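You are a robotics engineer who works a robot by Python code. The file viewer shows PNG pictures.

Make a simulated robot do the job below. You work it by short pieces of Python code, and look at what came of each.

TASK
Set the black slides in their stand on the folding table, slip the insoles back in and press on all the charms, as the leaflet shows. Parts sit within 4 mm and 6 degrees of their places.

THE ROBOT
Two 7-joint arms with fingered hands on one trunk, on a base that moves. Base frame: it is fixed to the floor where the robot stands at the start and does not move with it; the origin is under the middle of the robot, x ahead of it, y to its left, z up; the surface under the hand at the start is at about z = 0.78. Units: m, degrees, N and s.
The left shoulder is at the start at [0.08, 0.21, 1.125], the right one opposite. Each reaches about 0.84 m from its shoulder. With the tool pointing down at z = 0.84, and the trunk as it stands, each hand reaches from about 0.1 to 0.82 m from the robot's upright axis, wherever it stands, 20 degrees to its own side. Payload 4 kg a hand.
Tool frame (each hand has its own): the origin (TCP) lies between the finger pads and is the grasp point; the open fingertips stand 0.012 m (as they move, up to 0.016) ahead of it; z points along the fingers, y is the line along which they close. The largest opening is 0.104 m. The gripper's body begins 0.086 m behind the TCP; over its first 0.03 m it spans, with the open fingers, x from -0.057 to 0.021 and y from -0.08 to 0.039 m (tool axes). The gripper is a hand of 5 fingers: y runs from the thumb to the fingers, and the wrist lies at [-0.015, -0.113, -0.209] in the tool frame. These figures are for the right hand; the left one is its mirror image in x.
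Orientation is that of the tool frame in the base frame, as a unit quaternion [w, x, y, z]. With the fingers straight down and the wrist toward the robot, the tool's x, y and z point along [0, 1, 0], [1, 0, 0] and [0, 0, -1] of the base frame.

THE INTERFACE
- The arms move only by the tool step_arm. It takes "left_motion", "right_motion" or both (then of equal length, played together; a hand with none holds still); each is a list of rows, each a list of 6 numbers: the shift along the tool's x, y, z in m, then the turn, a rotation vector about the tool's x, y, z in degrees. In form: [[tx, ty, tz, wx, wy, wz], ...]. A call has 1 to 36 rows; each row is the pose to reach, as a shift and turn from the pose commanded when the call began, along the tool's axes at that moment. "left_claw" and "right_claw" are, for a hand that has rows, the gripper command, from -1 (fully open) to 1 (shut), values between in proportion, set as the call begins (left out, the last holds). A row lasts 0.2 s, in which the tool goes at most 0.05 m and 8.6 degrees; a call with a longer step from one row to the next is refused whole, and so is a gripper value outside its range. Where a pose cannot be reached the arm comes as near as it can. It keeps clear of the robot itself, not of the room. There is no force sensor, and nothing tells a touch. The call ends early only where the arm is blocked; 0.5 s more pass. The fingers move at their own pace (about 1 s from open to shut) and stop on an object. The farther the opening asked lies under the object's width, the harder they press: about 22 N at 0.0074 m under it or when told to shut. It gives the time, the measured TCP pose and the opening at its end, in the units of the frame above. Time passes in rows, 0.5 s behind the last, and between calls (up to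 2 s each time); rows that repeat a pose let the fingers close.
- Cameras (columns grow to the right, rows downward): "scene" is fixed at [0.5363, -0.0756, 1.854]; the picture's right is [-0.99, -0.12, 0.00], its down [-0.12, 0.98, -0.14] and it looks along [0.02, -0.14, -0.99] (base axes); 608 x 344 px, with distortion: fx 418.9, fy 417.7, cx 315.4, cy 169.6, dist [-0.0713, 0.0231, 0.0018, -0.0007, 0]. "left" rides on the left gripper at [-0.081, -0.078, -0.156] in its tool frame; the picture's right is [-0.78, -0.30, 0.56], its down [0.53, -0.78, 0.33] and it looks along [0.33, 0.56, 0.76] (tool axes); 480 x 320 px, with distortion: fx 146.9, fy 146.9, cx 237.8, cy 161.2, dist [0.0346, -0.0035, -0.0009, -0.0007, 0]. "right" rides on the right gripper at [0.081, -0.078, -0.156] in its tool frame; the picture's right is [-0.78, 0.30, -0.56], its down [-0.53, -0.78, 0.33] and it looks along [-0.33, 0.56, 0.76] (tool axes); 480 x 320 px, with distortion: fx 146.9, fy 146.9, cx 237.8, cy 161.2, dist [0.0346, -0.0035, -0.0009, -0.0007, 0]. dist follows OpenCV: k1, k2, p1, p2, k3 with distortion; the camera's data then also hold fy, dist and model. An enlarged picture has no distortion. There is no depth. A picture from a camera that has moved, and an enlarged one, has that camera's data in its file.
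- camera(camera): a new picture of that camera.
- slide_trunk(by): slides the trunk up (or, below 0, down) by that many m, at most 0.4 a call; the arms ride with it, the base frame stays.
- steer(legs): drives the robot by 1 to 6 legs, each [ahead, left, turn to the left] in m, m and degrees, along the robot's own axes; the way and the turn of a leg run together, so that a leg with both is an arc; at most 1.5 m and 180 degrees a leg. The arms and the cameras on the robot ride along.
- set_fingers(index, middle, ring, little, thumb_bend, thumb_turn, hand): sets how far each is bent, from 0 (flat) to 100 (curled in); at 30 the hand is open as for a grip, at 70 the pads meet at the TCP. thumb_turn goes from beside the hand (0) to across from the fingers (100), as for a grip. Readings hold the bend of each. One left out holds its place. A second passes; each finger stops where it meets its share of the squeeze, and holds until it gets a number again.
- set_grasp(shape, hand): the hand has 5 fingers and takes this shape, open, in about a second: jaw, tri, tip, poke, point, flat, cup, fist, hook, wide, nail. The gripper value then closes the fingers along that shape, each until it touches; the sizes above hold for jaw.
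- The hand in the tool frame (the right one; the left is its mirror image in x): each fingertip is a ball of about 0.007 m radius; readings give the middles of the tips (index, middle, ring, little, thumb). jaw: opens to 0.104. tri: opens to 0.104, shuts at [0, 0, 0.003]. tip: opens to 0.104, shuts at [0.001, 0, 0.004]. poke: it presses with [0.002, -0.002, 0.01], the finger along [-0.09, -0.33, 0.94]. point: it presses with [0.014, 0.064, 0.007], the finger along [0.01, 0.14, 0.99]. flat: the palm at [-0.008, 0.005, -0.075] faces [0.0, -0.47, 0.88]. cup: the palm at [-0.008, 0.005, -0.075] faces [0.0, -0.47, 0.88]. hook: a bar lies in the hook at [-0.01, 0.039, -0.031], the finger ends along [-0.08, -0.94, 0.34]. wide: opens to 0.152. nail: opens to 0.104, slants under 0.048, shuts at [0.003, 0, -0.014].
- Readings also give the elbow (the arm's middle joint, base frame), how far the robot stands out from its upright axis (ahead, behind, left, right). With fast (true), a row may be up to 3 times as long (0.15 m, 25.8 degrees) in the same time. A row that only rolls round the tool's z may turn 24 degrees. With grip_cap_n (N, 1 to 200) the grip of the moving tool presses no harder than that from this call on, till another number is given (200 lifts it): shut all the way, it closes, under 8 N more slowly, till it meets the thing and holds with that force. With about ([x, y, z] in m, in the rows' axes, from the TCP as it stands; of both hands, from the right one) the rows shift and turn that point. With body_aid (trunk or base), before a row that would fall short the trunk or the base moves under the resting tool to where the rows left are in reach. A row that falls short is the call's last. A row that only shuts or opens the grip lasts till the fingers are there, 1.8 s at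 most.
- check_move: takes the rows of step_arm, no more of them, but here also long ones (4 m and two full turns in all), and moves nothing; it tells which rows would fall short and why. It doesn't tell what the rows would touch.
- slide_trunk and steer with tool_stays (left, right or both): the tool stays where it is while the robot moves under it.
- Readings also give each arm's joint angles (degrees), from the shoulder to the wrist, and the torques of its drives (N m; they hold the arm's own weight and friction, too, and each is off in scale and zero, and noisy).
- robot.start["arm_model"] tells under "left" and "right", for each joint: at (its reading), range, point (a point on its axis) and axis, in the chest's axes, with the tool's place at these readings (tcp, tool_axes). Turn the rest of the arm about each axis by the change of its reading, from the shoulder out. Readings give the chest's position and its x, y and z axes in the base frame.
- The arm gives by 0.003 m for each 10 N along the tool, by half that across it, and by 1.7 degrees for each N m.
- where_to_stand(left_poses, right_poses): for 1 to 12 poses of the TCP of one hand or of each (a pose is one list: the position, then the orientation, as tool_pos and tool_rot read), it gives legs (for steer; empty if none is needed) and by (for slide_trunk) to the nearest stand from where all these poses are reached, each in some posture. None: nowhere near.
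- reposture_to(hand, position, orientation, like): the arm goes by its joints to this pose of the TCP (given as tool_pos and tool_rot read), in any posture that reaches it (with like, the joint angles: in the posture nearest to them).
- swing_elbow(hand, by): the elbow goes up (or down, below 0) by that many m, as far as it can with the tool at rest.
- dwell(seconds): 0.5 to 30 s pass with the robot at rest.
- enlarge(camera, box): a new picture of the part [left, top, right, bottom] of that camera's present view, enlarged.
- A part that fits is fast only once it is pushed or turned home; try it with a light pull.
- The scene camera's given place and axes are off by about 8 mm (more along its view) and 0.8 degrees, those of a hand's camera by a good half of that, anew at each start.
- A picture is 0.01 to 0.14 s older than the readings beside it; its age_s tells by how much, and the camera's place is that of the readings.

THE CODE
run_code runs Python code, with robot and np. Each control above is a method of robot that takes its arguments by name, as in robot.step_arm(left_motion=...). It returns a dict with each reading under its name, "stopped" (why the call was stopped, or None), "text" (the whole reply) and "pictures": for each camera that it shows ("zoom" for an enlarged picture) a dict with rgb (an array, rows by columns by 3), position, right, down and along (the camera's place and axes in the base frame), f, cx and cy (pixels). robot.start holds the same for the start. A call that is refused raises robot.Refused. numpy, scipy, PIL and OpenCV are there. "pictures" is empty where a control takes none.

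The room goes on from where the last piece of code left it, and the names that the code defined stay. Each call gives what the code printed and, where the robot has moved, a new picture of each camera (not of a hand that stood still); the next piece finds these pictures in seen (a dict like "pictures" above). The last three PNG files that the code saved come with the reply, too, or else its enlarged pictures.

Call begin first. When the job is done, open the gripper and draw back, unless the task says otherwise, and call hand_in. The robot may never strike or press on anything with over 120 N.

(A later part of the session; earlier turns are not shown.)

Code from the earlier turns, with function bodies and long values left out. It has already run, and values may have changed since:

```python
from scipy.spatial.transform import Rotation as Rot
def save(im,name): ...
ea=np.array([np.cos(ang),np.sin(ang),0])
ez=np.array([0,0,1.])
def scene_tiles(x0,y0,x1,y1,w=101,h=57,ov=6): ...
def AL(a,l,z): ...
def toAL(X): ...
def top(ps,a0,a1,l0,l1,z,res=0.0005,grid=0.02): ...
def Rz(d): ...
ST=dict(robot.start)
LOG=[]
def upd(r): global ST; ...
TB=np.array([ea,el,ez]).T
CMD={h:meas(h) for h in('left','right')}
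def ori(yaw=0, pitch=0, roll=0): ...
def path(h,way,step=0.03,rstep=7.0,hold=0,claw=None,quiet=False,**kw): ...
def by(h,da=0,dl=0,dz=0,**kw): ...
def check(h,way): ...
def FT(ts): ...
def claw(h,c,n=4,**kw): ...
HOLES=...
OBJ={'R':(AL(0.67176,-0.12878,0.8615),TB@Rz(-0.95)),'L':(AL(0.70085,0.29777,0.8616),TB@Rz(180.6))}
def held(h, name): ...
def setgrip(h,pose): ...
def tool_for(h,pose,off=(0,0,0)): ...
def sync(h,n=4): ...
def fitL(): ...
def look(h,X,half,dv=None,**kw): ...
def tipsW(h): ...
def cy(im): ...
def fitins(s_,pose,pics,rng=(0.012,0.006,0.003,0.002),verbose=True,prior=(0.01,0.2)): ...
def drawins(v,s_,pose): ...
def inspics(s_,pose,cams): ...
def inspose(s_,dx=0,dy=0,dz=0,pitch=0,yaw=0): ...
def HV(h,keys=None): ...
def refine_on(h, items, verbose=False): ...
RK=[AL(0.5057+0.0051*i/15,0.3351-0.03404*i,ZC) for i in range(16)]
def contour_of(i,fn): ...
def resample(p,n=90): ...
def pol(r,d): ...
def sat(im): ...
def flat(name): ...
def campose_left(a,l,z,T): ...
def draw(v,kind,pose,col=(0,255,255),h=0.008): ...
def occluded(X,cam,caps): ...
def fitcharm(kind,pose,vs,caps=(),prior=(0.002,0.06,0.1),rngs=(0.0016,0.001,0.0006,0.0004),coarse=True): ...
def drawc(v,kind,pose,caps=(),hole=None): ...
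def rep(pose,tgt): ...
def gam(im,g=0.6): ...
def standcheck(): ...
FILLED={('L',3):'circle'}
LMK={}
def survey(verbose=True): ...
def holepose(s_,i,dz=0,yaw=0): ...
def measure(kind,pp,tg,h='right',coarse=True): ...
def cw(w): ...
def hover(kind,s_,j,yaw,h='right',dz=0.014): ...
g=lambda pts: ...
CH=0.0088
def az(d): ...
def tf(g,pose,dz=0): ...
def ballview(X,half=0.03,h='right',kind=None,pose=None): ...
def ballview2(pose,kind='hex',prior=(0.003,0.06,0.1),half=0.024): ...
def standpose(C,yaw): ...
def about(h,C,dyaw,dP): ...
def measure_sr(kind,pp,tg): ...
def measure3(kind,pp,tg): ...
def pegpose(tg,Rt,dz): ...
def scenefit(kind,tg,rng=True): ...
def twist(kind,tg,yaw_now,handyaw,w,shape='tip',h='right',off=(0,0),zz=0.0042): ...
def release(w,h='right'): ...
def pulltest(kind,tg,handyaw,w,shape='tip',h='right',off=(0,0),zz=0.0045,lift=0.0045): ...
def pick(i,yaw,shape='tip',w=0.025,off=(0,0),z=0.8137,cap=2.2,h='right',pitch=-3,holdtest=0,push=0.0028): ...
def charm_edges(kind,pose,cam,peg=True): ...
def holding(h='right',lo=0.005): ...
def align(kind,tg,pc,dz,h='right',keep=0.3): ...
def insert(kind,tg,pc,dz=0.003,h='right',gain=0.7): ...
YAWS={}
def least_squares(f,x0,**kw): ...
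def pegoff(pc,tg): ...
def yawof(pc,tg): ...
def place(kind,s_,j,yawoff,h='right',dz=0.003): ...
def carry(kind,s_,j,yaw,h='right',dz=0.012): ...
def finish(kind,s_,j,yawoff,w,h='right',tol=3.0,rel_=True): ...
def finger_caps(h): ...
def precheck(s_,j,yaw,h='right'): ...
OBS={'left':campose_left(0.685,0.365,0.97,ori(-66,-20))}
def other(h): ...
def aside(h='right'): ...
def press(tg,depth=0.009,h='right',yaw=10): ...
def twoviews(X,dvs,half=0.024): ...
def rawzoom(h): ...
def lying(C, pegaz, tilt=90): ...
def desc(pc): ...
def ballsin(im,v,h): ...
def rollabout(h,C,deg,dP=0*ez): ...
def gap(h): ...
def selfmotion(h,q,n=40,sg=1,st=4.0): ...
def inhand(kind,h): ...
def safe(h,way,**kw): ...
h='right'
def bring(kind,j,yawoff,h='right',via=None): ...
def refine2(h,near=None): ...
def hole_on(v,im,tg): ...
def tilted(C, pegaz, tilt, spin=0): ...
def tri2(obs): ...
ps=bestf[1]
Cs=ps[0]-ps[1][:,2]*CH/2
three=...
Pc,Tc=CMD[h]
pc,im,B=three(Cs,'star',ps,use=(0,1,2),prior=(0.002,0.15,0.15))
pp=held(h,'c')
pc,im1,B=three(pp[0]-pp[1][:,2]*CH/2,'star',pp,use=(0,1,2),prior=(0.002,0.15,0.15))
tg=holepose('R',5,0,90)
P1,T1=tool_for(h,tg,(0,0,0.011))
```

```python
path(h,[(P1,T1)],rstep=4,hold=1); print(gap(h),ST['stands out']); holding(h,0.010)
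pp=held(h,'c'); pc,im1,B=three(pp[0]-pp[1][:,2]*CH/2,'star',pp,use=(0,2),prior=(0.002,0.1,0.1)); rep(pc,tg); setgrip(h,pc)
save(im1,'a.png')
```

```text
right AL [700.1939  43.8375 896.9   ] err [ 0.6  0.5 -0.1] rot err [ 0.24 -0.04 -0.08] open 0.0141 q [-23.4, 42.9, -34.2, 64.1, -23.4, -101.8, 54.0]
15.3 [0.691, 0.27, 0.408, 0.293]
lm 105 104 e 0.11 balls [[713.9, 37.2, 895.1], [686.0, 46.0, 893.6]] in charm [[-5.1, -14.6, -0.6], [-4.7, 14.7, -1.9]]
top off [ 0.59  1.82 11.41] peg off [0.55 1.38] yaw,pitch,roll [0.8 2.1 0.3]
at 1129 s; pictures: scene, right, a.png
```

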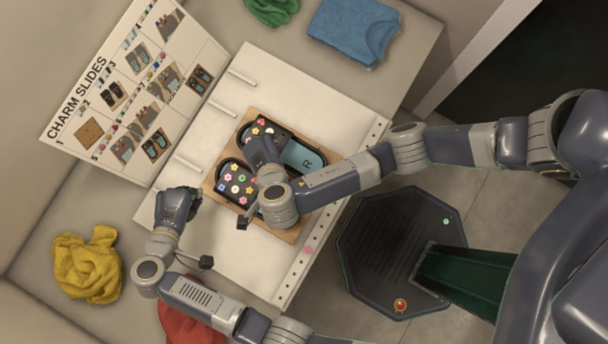

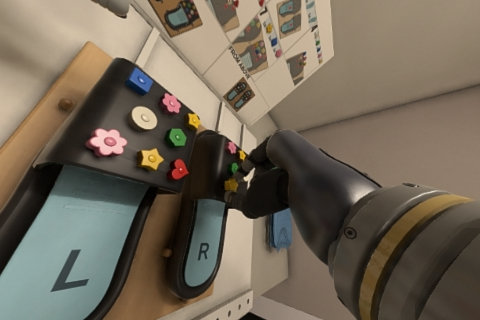

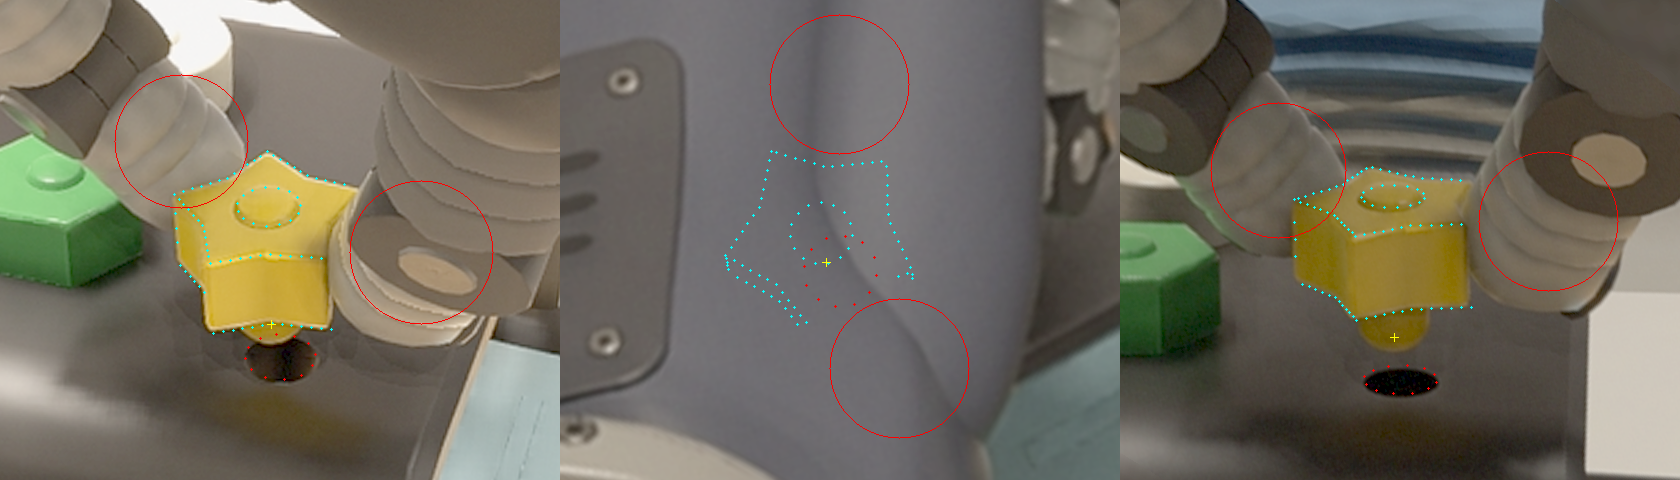

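```python
ims=[]
for k in range(3):
    pc,i2=align('star',tg,pc,0.008,h); ims.append(i2); holding(h,0.010)
    if pegoff(pc,tg)<0.0008 and abs(yawof(pc,tg))<2: break
else: save(np.vstack(ims),'a.png'); raise RuntimeError('not aligned')
pc,i3=insert('star',tg,pc,0.0038,h); print(gap(h))
save(np.vstack([ims[-1],i3]),'a.png')
```

```text
[lm 105 105 e 0.11] top off [-0.66 -0.34  7.56] peg off [-0.67 -0.81] yaw,pitch,roll [-0.5  2.3  0. ]
[lm 105 104 e 0.11] top off [0.05 0.38 8.05] peg off [0.06 0.13] yaw,pitch,roll [-0.6  1.2 -0. ]
right AL [698.8581  43.1477 889.6   ] err [-0.7  0.9 -0.1] rot err [ 0.18 -0.11 -0.58] open 0.0141 q [-22.9, 41.6, -33.5, 65.0, -23.0, -100.7, 55.4]
[lm 105 104 e 0.10] top off [-0.37  0.03  3.88] peg off [-0.18 -0.27] yaw,pitch,roll [-0.2  1.5 -0.9]
15.3
at 1131 s; pictures: scene, right, a.png
```

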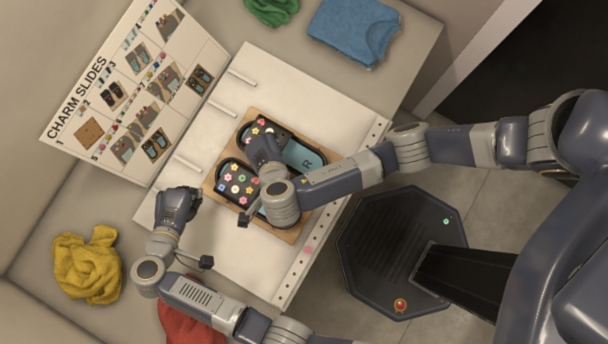

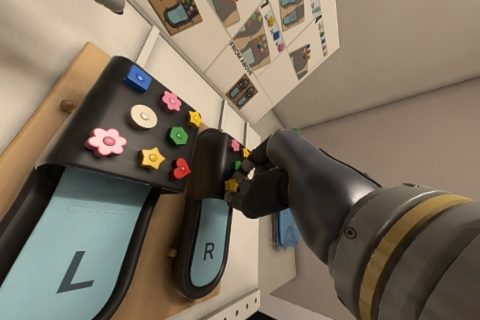

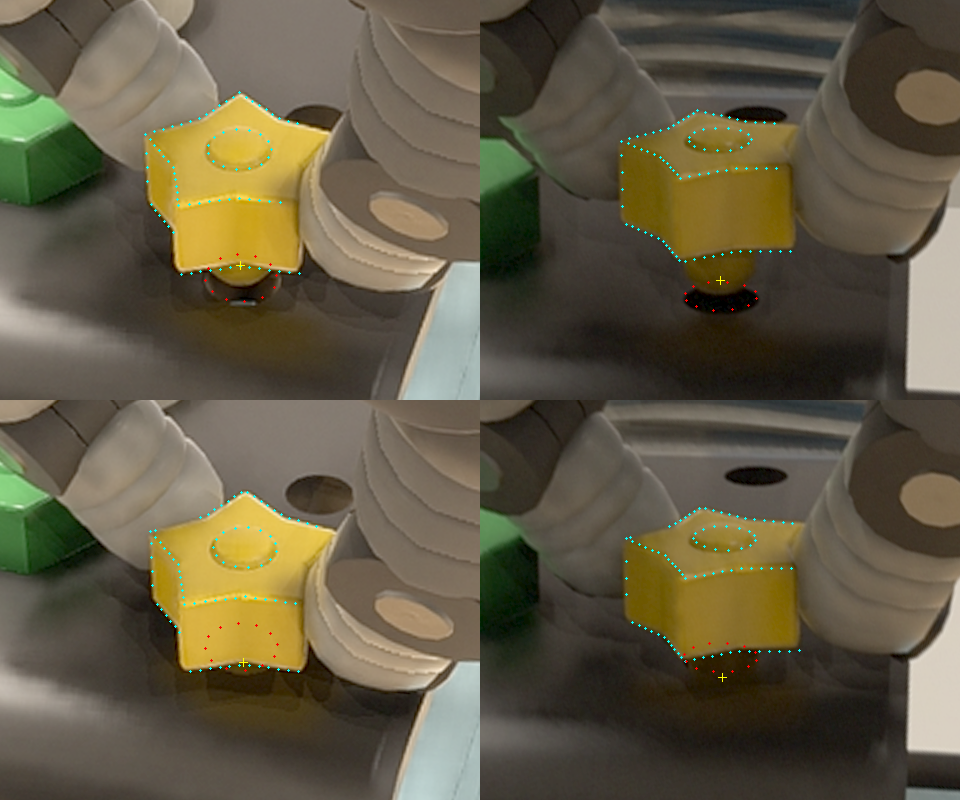

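```python
by(h,dz=-0.001,step=0.001,quiet=True)
im=finish('star','R',5,90,0.0215,'right'); print(im.shape); save(im,'a.png')
```

```text
open 0.0193 [lm 104 3 e 0.14] top off [-0.12 -0.29 -0.04] peg off [ 0.39 -0.45] yaw,pitch,roll [ 0.1  0.8 -2.4]
[lm 106 3 e 0.09] top off [-0.04 -0.39  0.1 ] peg off [ 0.08 -0.09] yaw,pitch,roll [-1.4 -1.5 -0.5]
scene: star off [ 0.11 -0.01] yaw -1.7 e 0.06
sync right [-0.7698  0.1228 -0.3141] [ 0.0401 -0.0809 -0.1094]
right AL [702.2752  42.5617 894.4   ] err [1.8 0.7 8.9] rot err [ 0.58 -0.9  -0.1 ] open 0.0001 q [-3.9, 19.6, -31.6, 92.9, -11.1, -66.3, 28.8]
survey L [697.7 145.4] -0.02 seen 1 miss [] shift [ 0.   -0.02]
survey R [701.   16.5] 0.36 seen 2 miss ['iR'] shift [ 0.01 -0.07]
scene: star off [0.17 0.19] yaw -1.8 e 0.06
PRESSED R 5 star
(400, 1600, 3)
at 1148 s; pictures: scene, right, a.png
```

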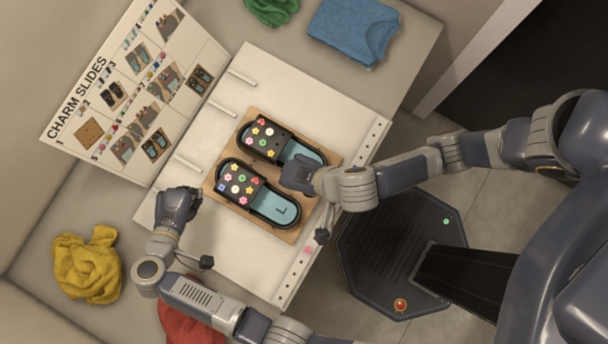

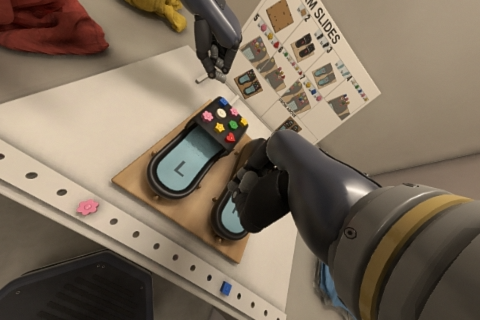

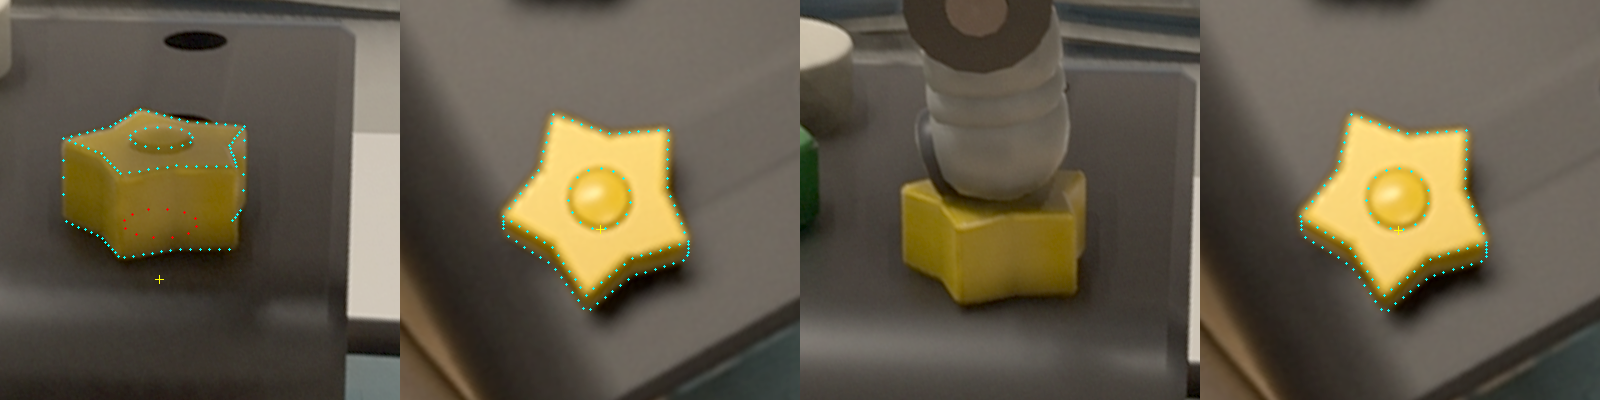

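```python
safe(h,[(AL(0.54,-0.03,0.92),ori(0,-1.5))],quiet=True)
im=pick(11,0,w=0.020,pitch=-1.5); print(gap(h),tipsW(h)[[0,4]],toAL(ST['right_elbow']))
save(im,'a.png')
```

```text
right elbow [ 0.2118 -0.1814  0.9505] [0.692, 0.27, 0.407, 0.294]
sync right [-0.4732  0.4632 -0.0667] [ 0.17   -0.1336 -0.238 ]
pick corr [0.02 0.1  0.  ] e 0.04 open 0.0169 [ 0.1209 -0.1852  0.9787]
right AL [510.4142 -38.5719 813.    ] err [ 1.1  0.7 -0.7] rot err [ 0.22 -0.02  0.41] open 0.0169 q [-3.3, -22.9, -24.8, 115.2, -26.9, -59.4, 29.1]
closed 0.0097 [[1.1, 12.2, 3.9], [-0.1, -13.9, 3.4]]
right AL [510.3744 -38.4802 813.3   ] err [1.  0.8 2.4] rot err [ 0.16 -0.12  0.34] open 0.0101 q [-3.3, -22.8, -24.7, 115.1, -26.9, -59.3, 29.2]
in hand 0.0101 e 0.04 top off [ 0.27 -0.43 -1.47] peg off [0.62 0.63] yaw,pitch,roll [ 1.8 -1.9  4.7]
12.1 [[522.6804 -38.2426 812.7112]
 [496.5985 -39.8588 812.5537]] [ 0.1214 -0.1847  0.9824]
at 1159 s; pictures: scene, right, a.png
```

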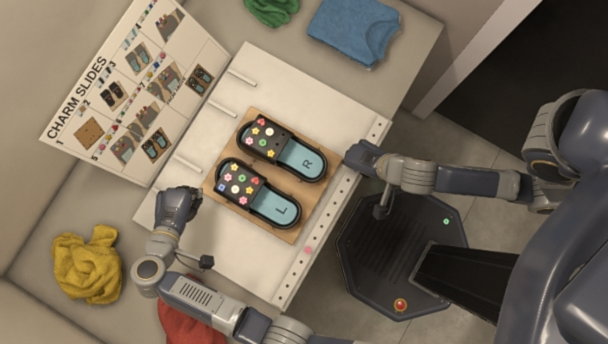

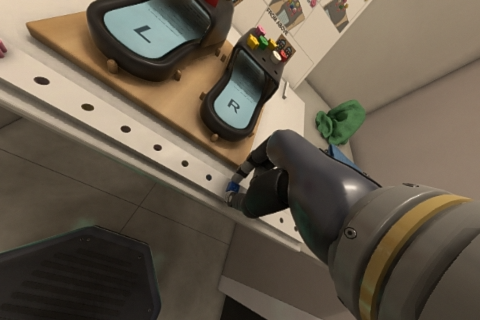

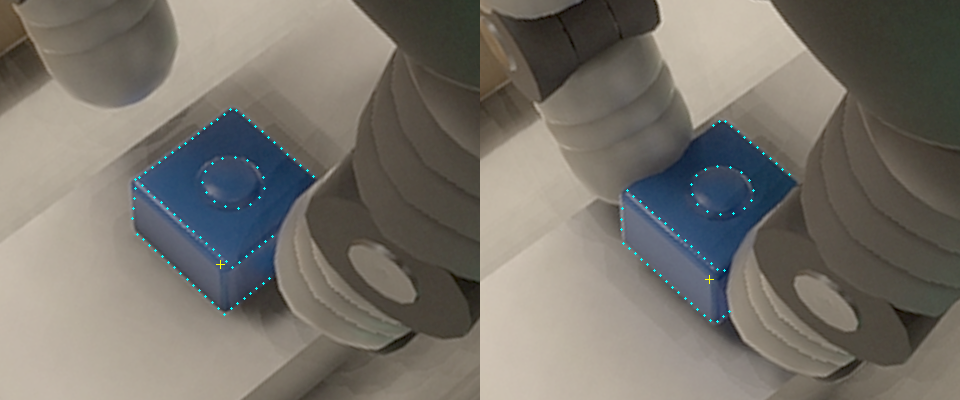

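```python
def bring(kind,j,yawoff,h='right',via=None):
    g0=gap(h); by(h,dz=0.009,step=0.002,quiet=True); print(gap(h)); holding(h,g0/1000-0.0025)
    P,T=CMD[h]; P1,T1=tool_for(h,holepose('R',j,0,yawoff),(0,0,0.025)); fin=[(P1,T1),tool_for(h,holepose('R',j,0,yawoff))]
    c=toAL(P); Tm=T@Rot.from_rotvec(Rot.from_matrix(T.T@T1).as_rotvec()*0.25).as_matrix()
    way=[(AL(c[0]+0.012,c[1],0.85),T),(AL(c[0]+0.04,c[1],0.90),Tm)]+(via or [])
    t=check(h,way+fin); print(t[:200] if not t.startswith('every') else 'reach ok')
    if not t.startswith('every'): return None,None
    path(h,way+[fin[0]],step=0.012,rstep=4,quiet=True); print(gap(h),toAL(ST[h+'_elbow']),ST['stands out']); holding(h,g0/1000-0.0025)
    return place(kind,'R',j,yawoff,h)
tg,pc=bring('square',6,0); print(gap(h))
```

```text
12.1
reach ok
10.6 [ 0.3764 -0.1592  0.976 ] [0.691, 0.27, 0.407, 0.281]
right AL [700.8365  16.5288 898.9   ] err [-0.   0.1  0.2] rot err [0.1  0.2  0.05] open 0.009 q [-7.1, 25.7, -26.5, 90.4, -9.4, -81.0, 33.0]
[lm 106 104 e 0.10] top off [ 0.69 -0.14 11.14] peg off [0.76 0.26] yaw,pitch,roll [ 1.4 -0.4  1.9]
[lm 106 105 e 0.09] top off [-0.48  0.37  8.43] peg off [-0.19  0.64] yaw,pitch,roll [ 0.3 -1.4  1.3]
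right AL [700.5972  17.079  890.    ] err [ 0.3  1.1 -0.1] rot err [0.04 0.13 0.18] open 0.009 q [-7.9, 25.4, -26.9, 89.0, -11.3, -80.8, 35.0]
[lm 106 105 e 0.09] top off [-0.16  0.13  2.99] peg off [-0.03  0.17] yaw,pitch,roll [ 0.7 -0.6  0.2]
10.6
at 1169 s; pictures: scene, right, a.png
```

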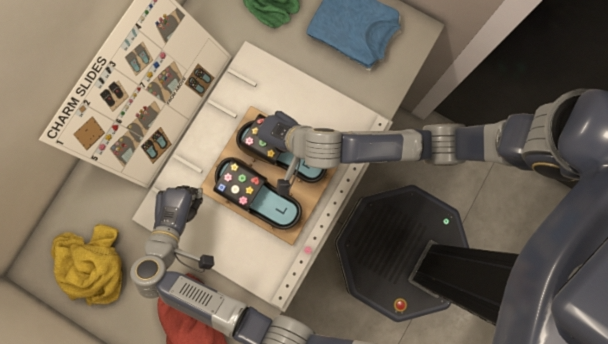

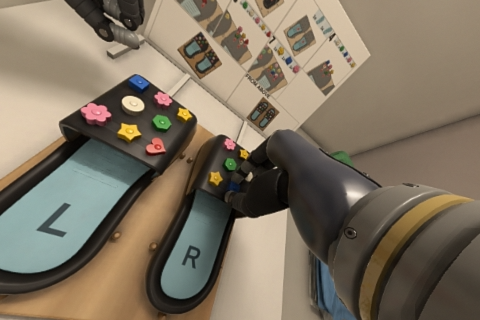

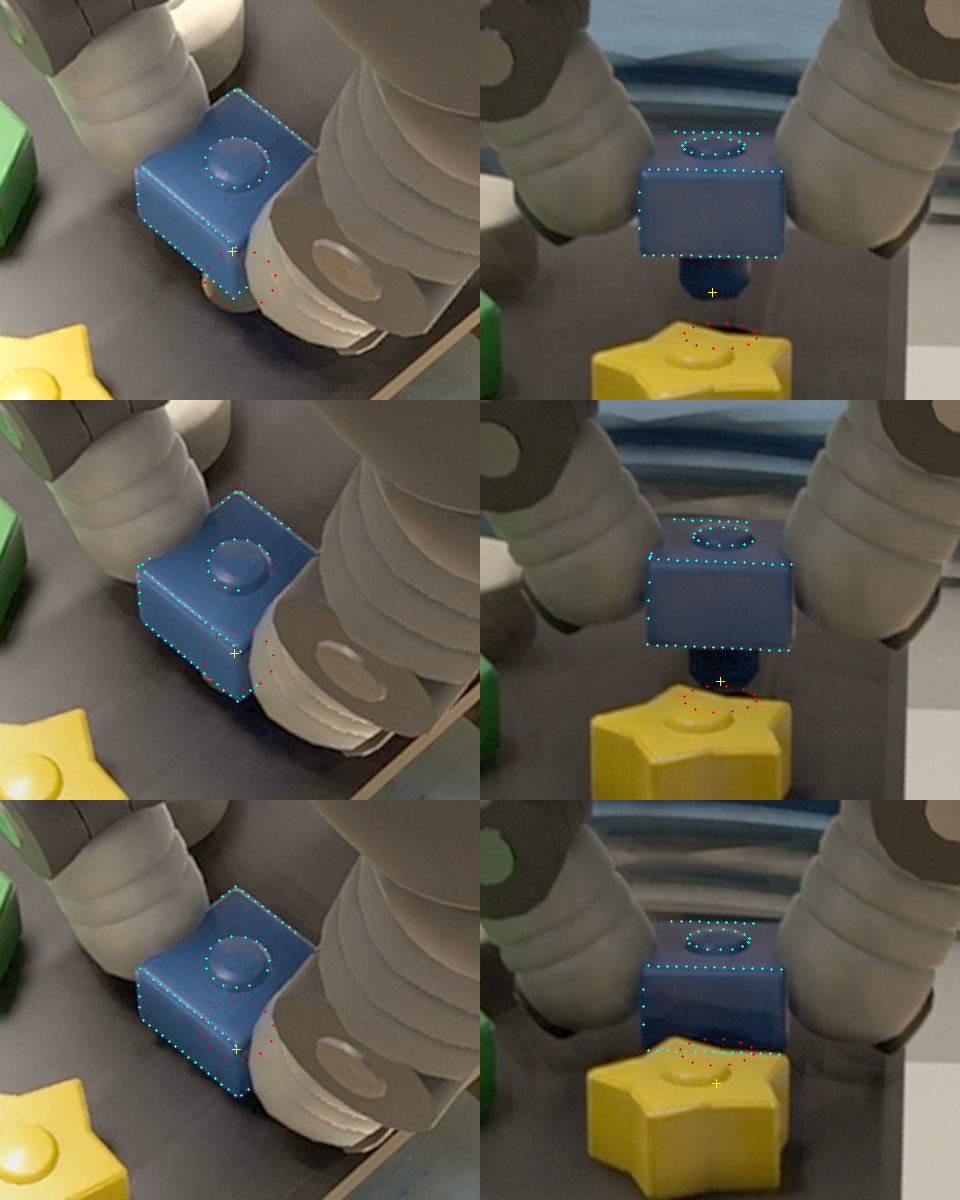

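```python
by(h,dz=-0.001,step=0.001,quiet=True)
im=finish('square','R',6,0,0.0205,'right'); print(im.shape); save(im,'a.png')
```

```text
open 0.0173 [lm 106 105 e 0.10] top off [-0.31  0.26  0.2 ] peg off [-0.32 -0.75] yaw,pitch,roll [-0.5  0.1 -4.8]
[lm 106 104 e 0.11] top off [-0.2   0.09 -0.21] peg off [-0.29 -0.39] yaw,pitch,roll [-1.3  0.4 -2.3]
scene: square off [-0.22  0.09] yaw 0.7 e 0.05
sync right [ 1.0026  0.2783 -0.0475] [0.076  0.0256 0.2447]
right AL [701.4107  14.7066 894.7   ] err [0.9 0.9 9.2] rot err [ 0.28 -0.73 -0.19] open 0.0002 q [-1.8, 16.7, -27.9, 95.7, -9.2, -65.6, 22.6]
survey L [698.  145.3] -0.02 seen 1 miss [] shift [ 0.28 -0.01]
survey R [702.3  16.7] 0.36 seen 1 miss ['iR'] shift [1.32 0.28]
scene: square off [0.19 0.34] yaw 0.8 e 0.05
PRESSED R 6 square
(400, 1600, 3)
at 1186 s; pictures: scene, right, a.png
```

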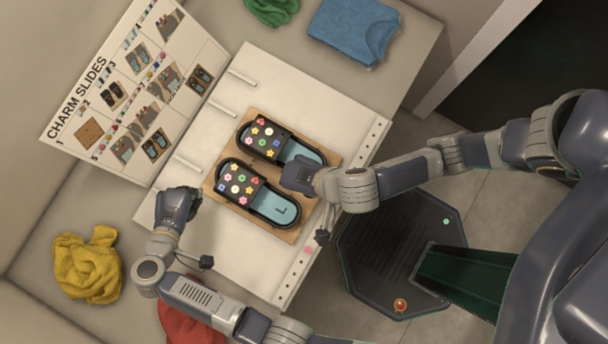

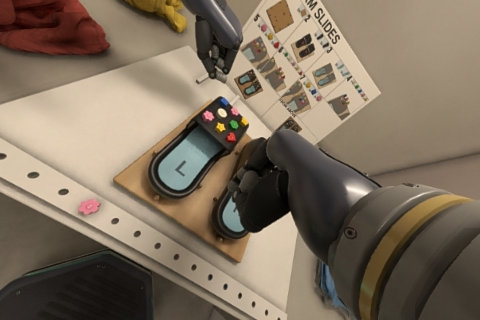

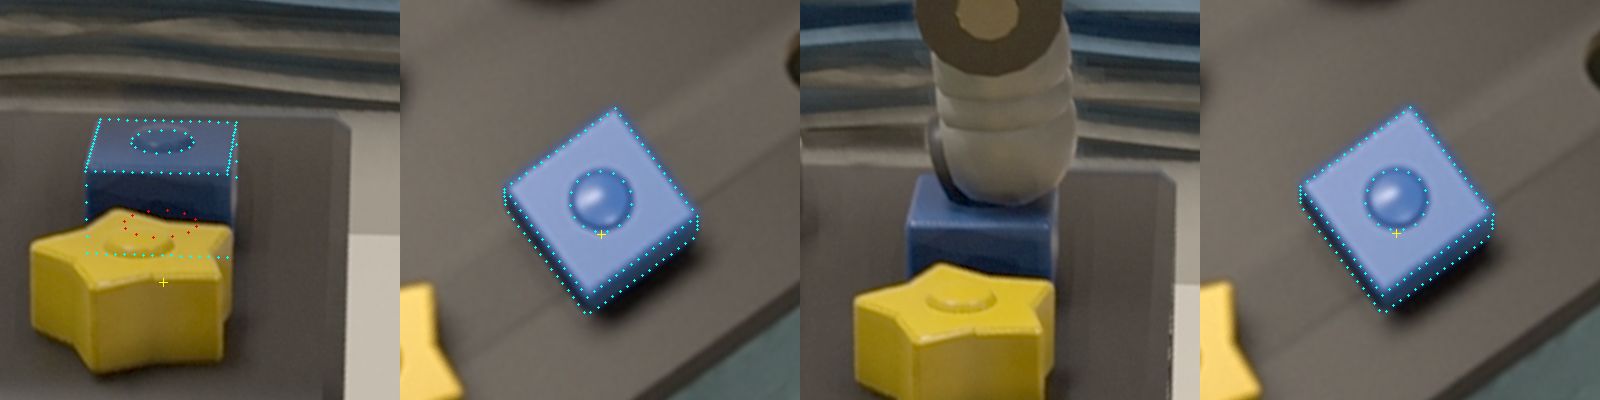

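```python
upd(robot.set_grasp(shape='fist',hand='right'))
Po,To=OBS['right']
ok=safe('right',[(AL(0.68,-0.08,0.95),ori(35,-10)),(Po+ez*0.07,To),(Po,To)])
Pl,Tl=CMD['left']
ok2=safe('left',[(Pl+ez*0.07,Tl),(AL(0.68,0.22,0.94),ori(-35,-10)),(AL(0.58,0.20,0.92),ori(-15,-1.5,-10)),(AL(0.52,0.20,0.92),ori(0,-1.5))])
ACT='left'; h='left'; print(ST['left_joint angles'])
print(check(h,[(RK[4]*[1,1,0]+ez*0.92,ori(0,-1.5)),(RK[4]*[1,1,0]+ez*0.812,ori(0,-1.5))])[:160])
print(standcheck())
```

```text
right AL [ 809.8436 -117.3049  850.1   ] err [-0.7 -0.1  0. ] rot err [-0.08  0.08 -0.52] open 0.0962 q [17.4, 47.7, -11.6, 34.9, 66.5, -74.1, -89.4]
right elbow [ 0.4536 -0.2334  1.0317] [0.691, 0.27, 0.407, 0.388]
left AL [520.1013 199.2126 919.3   ] err [ 0.1 -0.8 -0.7] rot err [-0.15 -0.19  0.15] open 0.0 q [32.3, -22.4, -37.5, 134.7, -12.6, -77.0, -3.2]
left elbow [0.1367 0.1934 0.9781] [0.691, 0.27, 0.299, 0.389]
[32.3, -22.4, -37.5, 134.7, -12.6, -77.0, -3.2]
every row is in reach
left fingertips at the last pose, as now bent (base frame): [[0.536, -0.022, 0.869], [0.54, -0.008, 0.868], [0.543, 0.008, 0.874], [0.548,
stand shift {'nl': (None, 0), 'fl': ([0.9700000286102295, 0.6499999761581421], 0.99), 'fr': ([1.7599999904632568, 0.6399999856948853], 0.99), 'nr': ([1.5099999904632568, -0.20000000298023224], 0.99)}
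None
at 1195 s; pictures: scene, right, left, 4206_zoom.png, 4207_zoom.png, 4208_zoom.png
```

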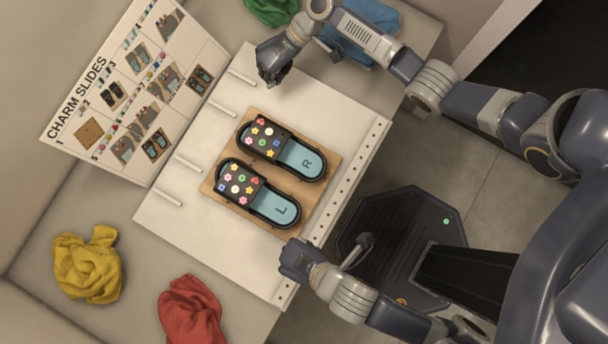

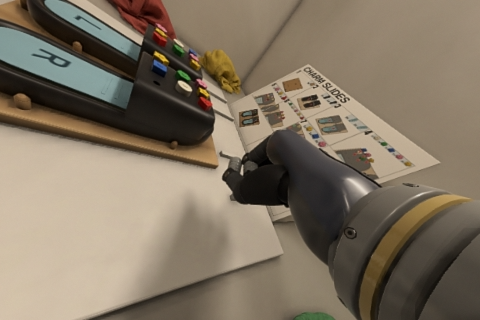

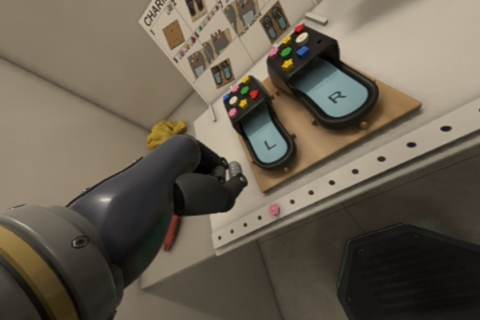

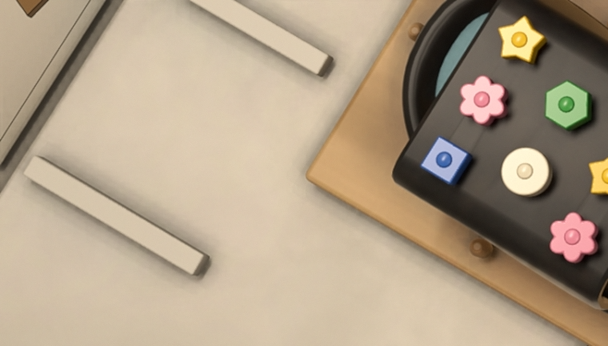

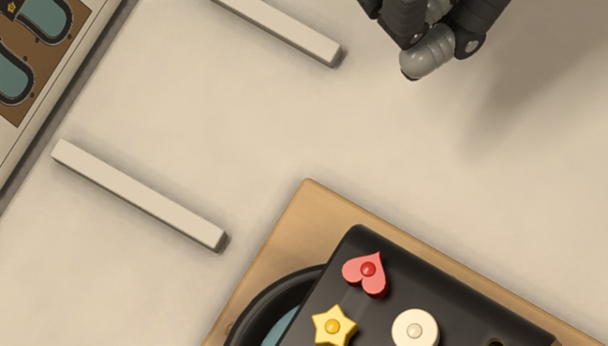

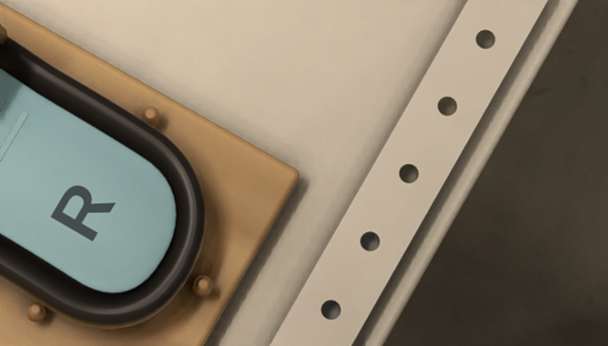

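```python
im=pick(4,0,w=0.0225,pitch=-1.5,h='left'); print(gap(h),tipsW(h)[[0,4]],toAL(ST['left_elbow']),ST['left_joint angles'],ST['stands out'])
save(im,'a.png')
P,T=CMD[h]; P1,T1=tool_for(h,holepose('R',7,0,-30),(0,0,0.025)); fin=[(P1,T1),tool_for(h,holepose('R',7,0,-30))]
way=[(AL(0.518,0.199,0.85),T),(AL(0.55,0.19,0.90),ori(-10,-1.5))]
print(check(h,way+fin)[:200])
```

```text
sync left [-0.7214 -1.1343 -1.2333] [-0.162   0.0172  0.0856]
pick corr [-0.92 -1.16  0.  ] e 0.08 open 0.0203 [0.0864 0.1816 1.0064]
left AL [507.8006 198.662  812.7   ] err [ 1.5  0.5 -1. ] rot err [-0.13  0.07  0.09] open 0.0203 q [25.2, -33.3, -23.5, 119.6, -8.9, -50.0, -5.8]
closed 0.0112 [[-1.1, 13.4, 4.4], [0.3, -16.4, 2.4]]
left AL [507.7288 199.8303 812.8   ] err [1.4 1.7 1.9] rot err [-0.06 -0.25 -0.07] open 0.0112 q [25.2, -33.1, -23.4, 119.3, -8.8, -49.7, -5.8]
in hand 0.011 e 0.11 top off [ 1.32  1.73 -5.88] peg off [1.97 1.69] yaw,pitch,roll [-0.4 -3.  -0.2]
14.5 [[518.9999 197.3434 813.6506]
 [490.4658 198.3635 814.0277]] [0.0874 0.1825 1.0104] [25.2, -33.2, -23.5, 120.0, -8.9, -50.4, -5.8] [0.69, 0.27, 0.295, 0.389]
every row is in reach
left fingertips at the last pose, as now bent (base frame): [[0.647, -0.3, 0.883], [0.644, -0.28, 0.939], [0.655, -0.268, 0.946], [0.663, -0.259, 0.952], [0.63, -0.277, 0.883]]
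at 1205 s; pictures: scene, left, a.png
```

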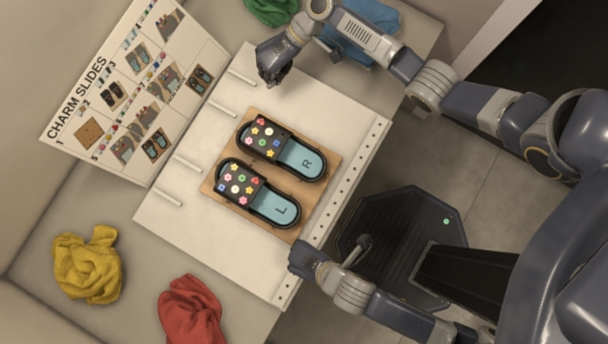

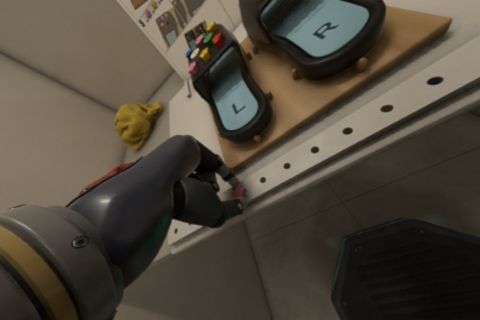

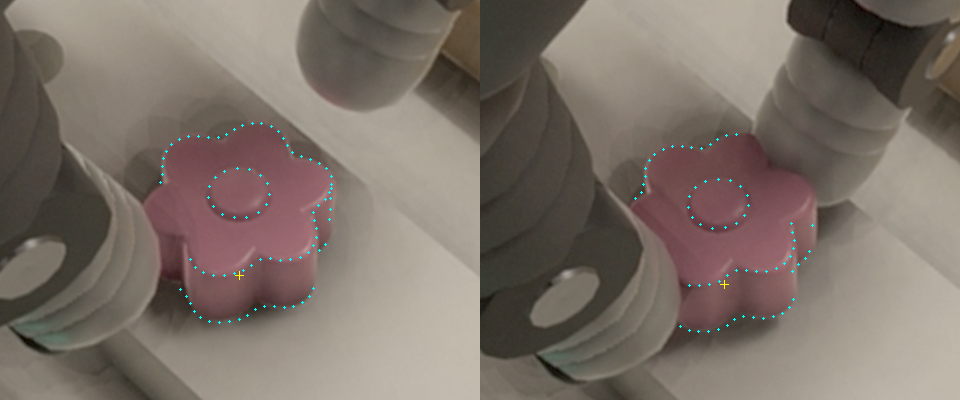

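```python
by(h,dz=0.009,step=0.002,quiet=True); print(gap(h)); holding(h,0.0125)
path(h,way,step=0.010,rstep=3,quiet=True); print(gap(h),toAL(ST['left_elbow']),ST['left_joint angles']); holding(h,0.0125)
t=check(h,fin); print(t[:200])
if t.startswith('every'):
    path(h,[fin[0]],step=0.010,rstep=3,quiet=True); print(gap(h),toAL(ST['left_elbow']),ST['left_joint angles']); holding(h,0.0125)
    tg,pc=place('flower','R',7,-30,h); print(gap(h))
```

```text
14.1
14.1 [0.1692 0.2257 0.961 ] [25.5, -13.5, -29.4, 127.2, -0.9, -77.0, -9.4]
every row is in reach
left fingertips at the last pose, as now bent (base frame): [[0.647, -0.3, 0.883], [0.643, -0.28, 0.939], [0.655, -0.268, 0.946], [0.663, -0.259, 0.952], [0.63, -0.277, 0.882]]
14.1 [0.4137 0.2624 0.9938] [-1.0, 35.6, -41.0, 84.2, 14.0, -73.2, 15.3]
left AL [702.0772  -9.6475 898.4   ] err [0.8 2.  0.2] rot err [-0.22 -0.02  0.13] open 0.011 q [-0.9, 34.3, -41.2, 83.0, 13.4, -71.0, 14.9]
[lm 104 3 e 0.11] top off [-1.54  1.59 11.52] peg off [-1.2  1. ] yaw,pitch,roll [-3.3 -2.9 -1.5]
[lm 104 105 e 0.10] top off [-0.19  0.28  7.16] peg off [-0.04 -0.01] yaw,pitch,roll [ 0.5 -1.3 -0.9]
left AL [703.7758 -10.5446 890.6   ] err [1.  2.3 0.1] rot err [0.05 0.17 0.22] open 0.011 q [-3.2, 35.3, -41.1, 80.7, 10.5, -72.5, 19.4]
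[lm 103 105 e 0.13] top off [-0.11 -0.03  3.33] peg off [ 0.26 -0.21] yaw,pitch,roll [ 0.3 -2.   0.1]
14.1
at 1219 s; pictures: scene, left, a.png
```

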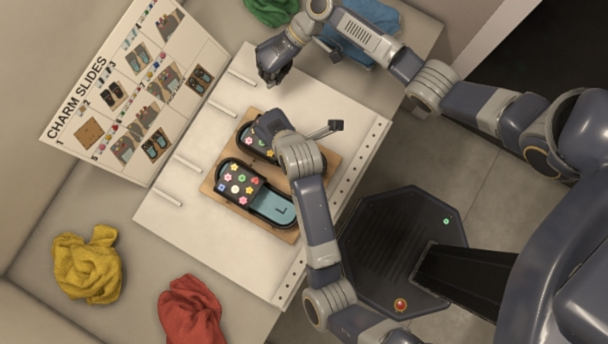

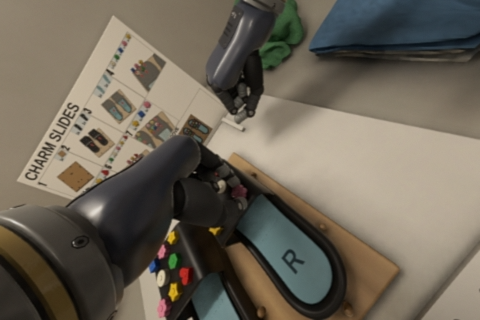

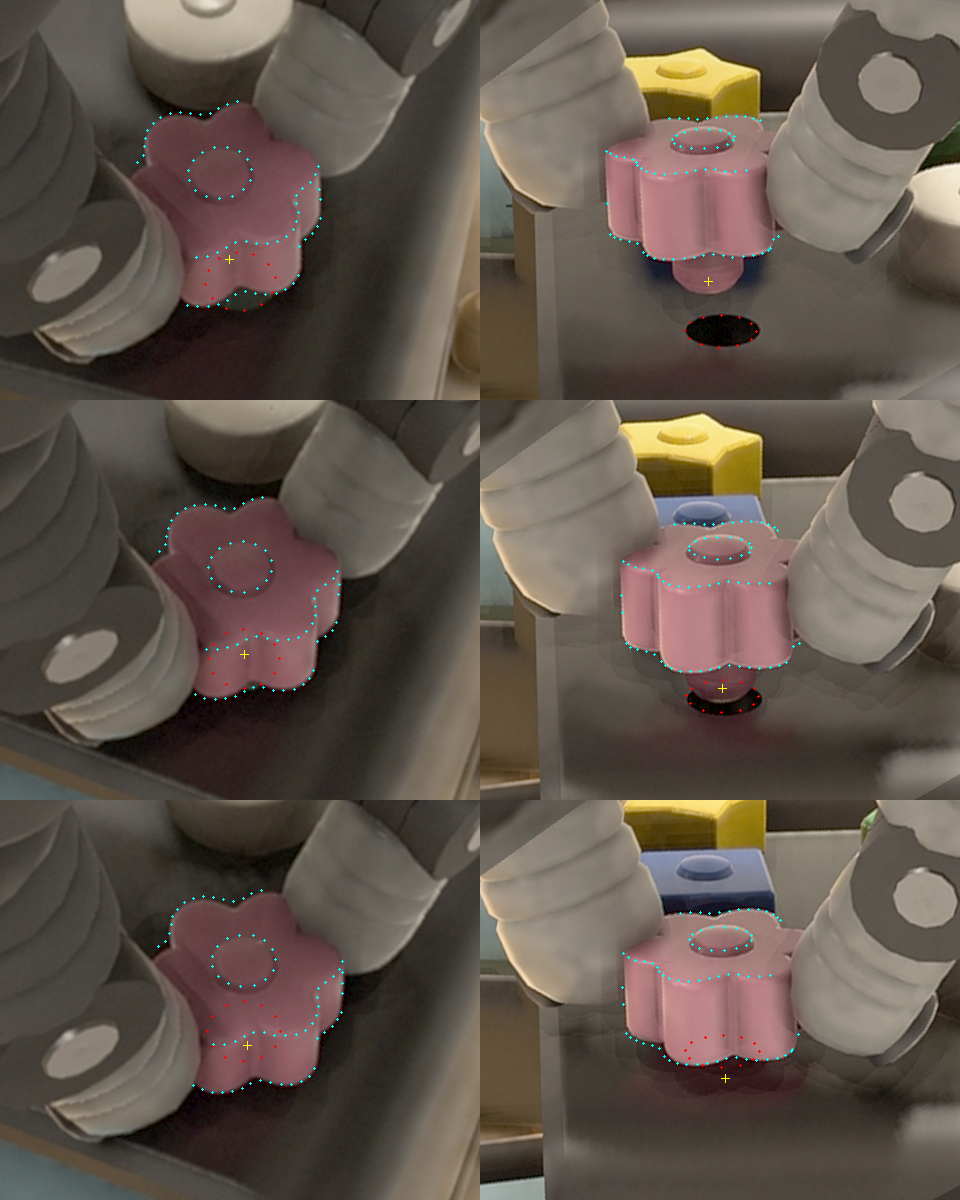

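```python
def press(tg,depth=0.009,h='right',yaw=10,back=0.0015):
    LOG.clear(); sg=1 if h=='right' else -1
    upd(robot.set_grasp(shape='poke',hand=h))
    T=ori(yaw*sg,-10); P=tg[0]-T@np.array([0.0025*sg,-0.001,0.0105])
    path(h,[(P+ez*0.035,T)],quiet=True); path(h,[(P+ez*0.015,T)],quiet=True); path(h,[(P+ez*0.007,T)],step=0.004,hold=1,quiet=True); sync(h,3)
    path(h,[(P+ez*0.003,T)],step=0.002,quiet=True)
    path(h,[(P,T),(P-ez*depth-ea*back,T)],step=0.0015,hold=3)
    v=look(other(h),tg[0],0.02,W=400,H=400,gam=0.6)
    path(h,[(P-ea*back*0.5,T),(P+ez*0.004-ea*back*0.5,T)],step=0.003,quiet=True); path(h,[(P+ez*0.035,T)],step=0.015,quiet=True)
    return v['rgb']
by(h,dz=-0.001,step=0.001,quiet=True)
im=finish('flower','R',7,-30,0.0245,'left'); print(im.shape); save(im,'a.png')
```

```text
open 0.0221 [lm 103 104 e 0.13] top off [ 0.13  0.1  -0.01] peg off [ 0.46 -0.22] yaw,pitch,roll [ 0.5 -2.1 -0.6]
[lm 103 106 e 0.12] top off [ 0.34  0.16 -0.09] peg off [0.46 0.18] yaw,pitch,roll [ 0.2 -0.5  0.4]
scene: flower off [ 0.35 -0.02] yaw 0.4 e 0.09
sync left [0.7241 1.9845 0.2859] [-0.015   0.1824  0.3254]
left AL [701.192   -8.6149 895.4   ] err [0.8 0.  9.9] rot err [-0.13 -1.08 -0.28] open 0.0 q [-3.8, 28.4, -45.4, 86.4, -11.0, -69.3, 42.5]
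survey L [698.  145.3] -0.02 seen 0 miss ['iL'] shift [0. 0.]
survey R [702.6  16.2] 0.35 seen 1 miss [] shift [ 0.32 -0.52]
scene: flower off [0.5  0.08] yaw 0.5 e 0.09
PRESSED R 7 flower
(400, 1600, 3)
at 1239 s; pictures: scene, left, a.png
```

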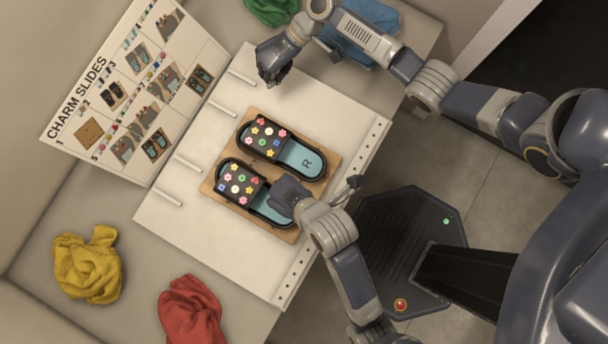

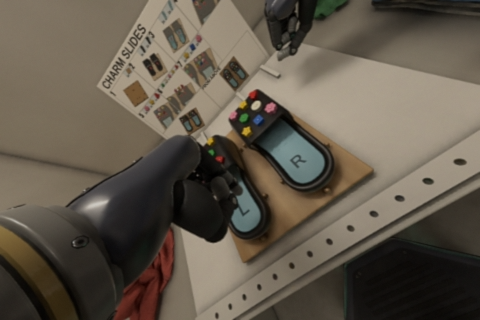

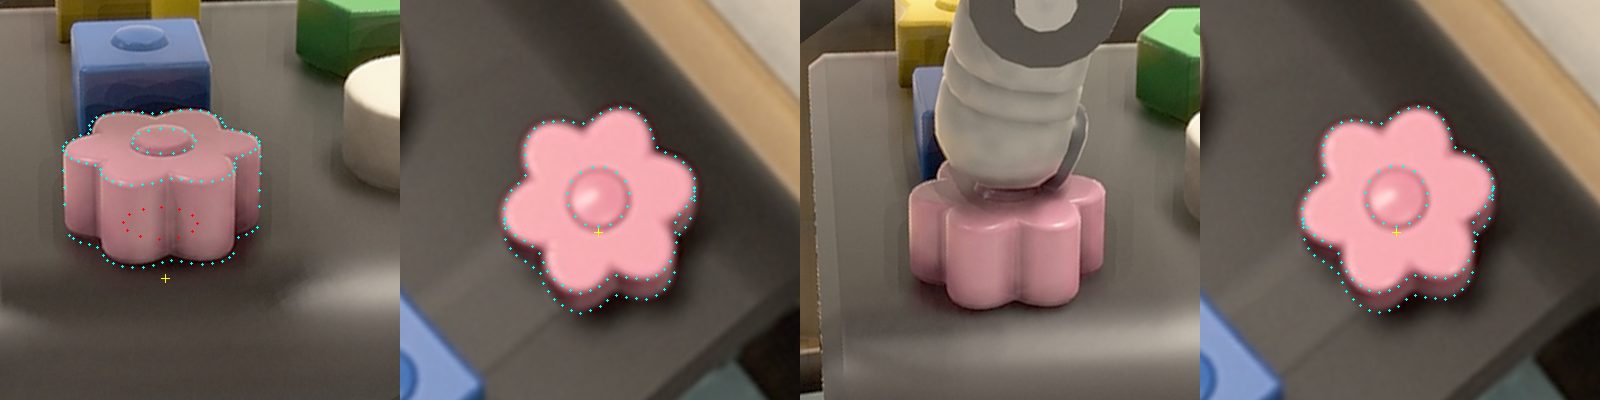

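```python
safe('left',[(AL(0.60,0.29,0.93),ori(-20,-5,-10))],quiet=True)
print(HOLES*1000)
def fullsurvey(verbose=True):
    survey(False); out={}
    for s_ in 'LR':
        Xs=[];ys=[]
        for j in range(8):
            tg=holepose(s_,j,0,YAWS[s_,j]); v=look('scene',tg[0],0.02,W=400,H=400); pc=tg
            for _ in range(2):
                pc,e=fitcharm(FILLED[s_,j],pc,[v],(),prior=(0.002,0.001,0.2)); o=v['position']; pc=(o+(pc[0]-o)*(tg[0][2]-o[2])/(pc[0][2]-o[2]),pc[1])
            Xs.append(toAL(pc[0])[:2]); ys.append(Rot.from_matrix((TB@Rz(YAWS[s_,j])).T@pc[1]).as_euler('ZYX',degrees=True)[0] if FILLED[s_,j]!='circle' else np.nan)
        A_=HOLES[:,:2]; B_=np.array(Xs); a_=A_-A_.mean(0); b_=B_-B_.mean(0)
        th=np.degrees(np.arctan2(np.cross(a_,b_).sum(),(a_*b_).sum())); t=B_.mean(0)-Rz(th)[:2,:2]@A_.mean(0)
        OBJ[s_]=(AL(t[0],t[1],0.8755),TB@Rz(th)); Fh=A_@Rz(th)[:2,:2].T+t
        for j in range(8): LMK[s_,j][0]=AL(Fh[j,0],Fh[j,1],LMK[s_,j][0][2])
        if verbose: print(s_,'pose',np.round(t*1000,1),round(th,2),'resid',np.round(np.linalg.norm(B_-Fh,axis=1)*1000,1),'yaw',np.round(np.array(ys)-th,1),'insole mark',np.round(toAL(LMK['i'+s_][0])*1000,1))
fullsurvey(); standcheck()
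im=top(FT(scene_tiles(170,60,350,260)),0.52,0.84,-0.06,0.23,0.81,res=0.0003,grid=0.02); save(im,'a.png')
```

```text
left elbow [0.2686 0.2774 0.9482] [0.69, 0.27, 0.395, 0.389]
[[ 60.2  28.1   0. ]
 [ 60.2   0.    0. ]
 [ 60.2 -28.1   0. ]
 [ 30.   15.6   0. ]
 [ 30.  -15.6   0. ]
 [  0.   28.1   0. ]
 [  0.    0.    0. ]
 [  0.  -28.1   0. ]]
L pose [698.4 145.9] -0.04 resid [0.2 0.2 0.1 0.2 0.1 0.2 0.1 0.3] yaw [ 0.3  0.2  2.   nan -0.  -0.1  0.2  0.4] insole mark [615.3 145.4 831.9]
R pose [702.9  16.4] 0.33 resid [0.2 0.1 0.  0.1 0.1 0.1 0.2 0.1] yaw [-1.2  2.1  0.2 -0.7  nan -1.7  0.9  0.6] insole mark [619.9  15.7 831.9]
stand shift {'nl': ([1.0499999523162842, -0.3499999940395355], 1.0), 'fl': ([0.949999988079071, 0.5699999928474426], 0.99), 'fr': ([1.9299999475479126, 0.5899999737739563], 0.99), 'nr': ([1.6399999856948853, -0.3400000035762787], 0.99)}
at 1241 s; pictures: scene, left, a.png
```

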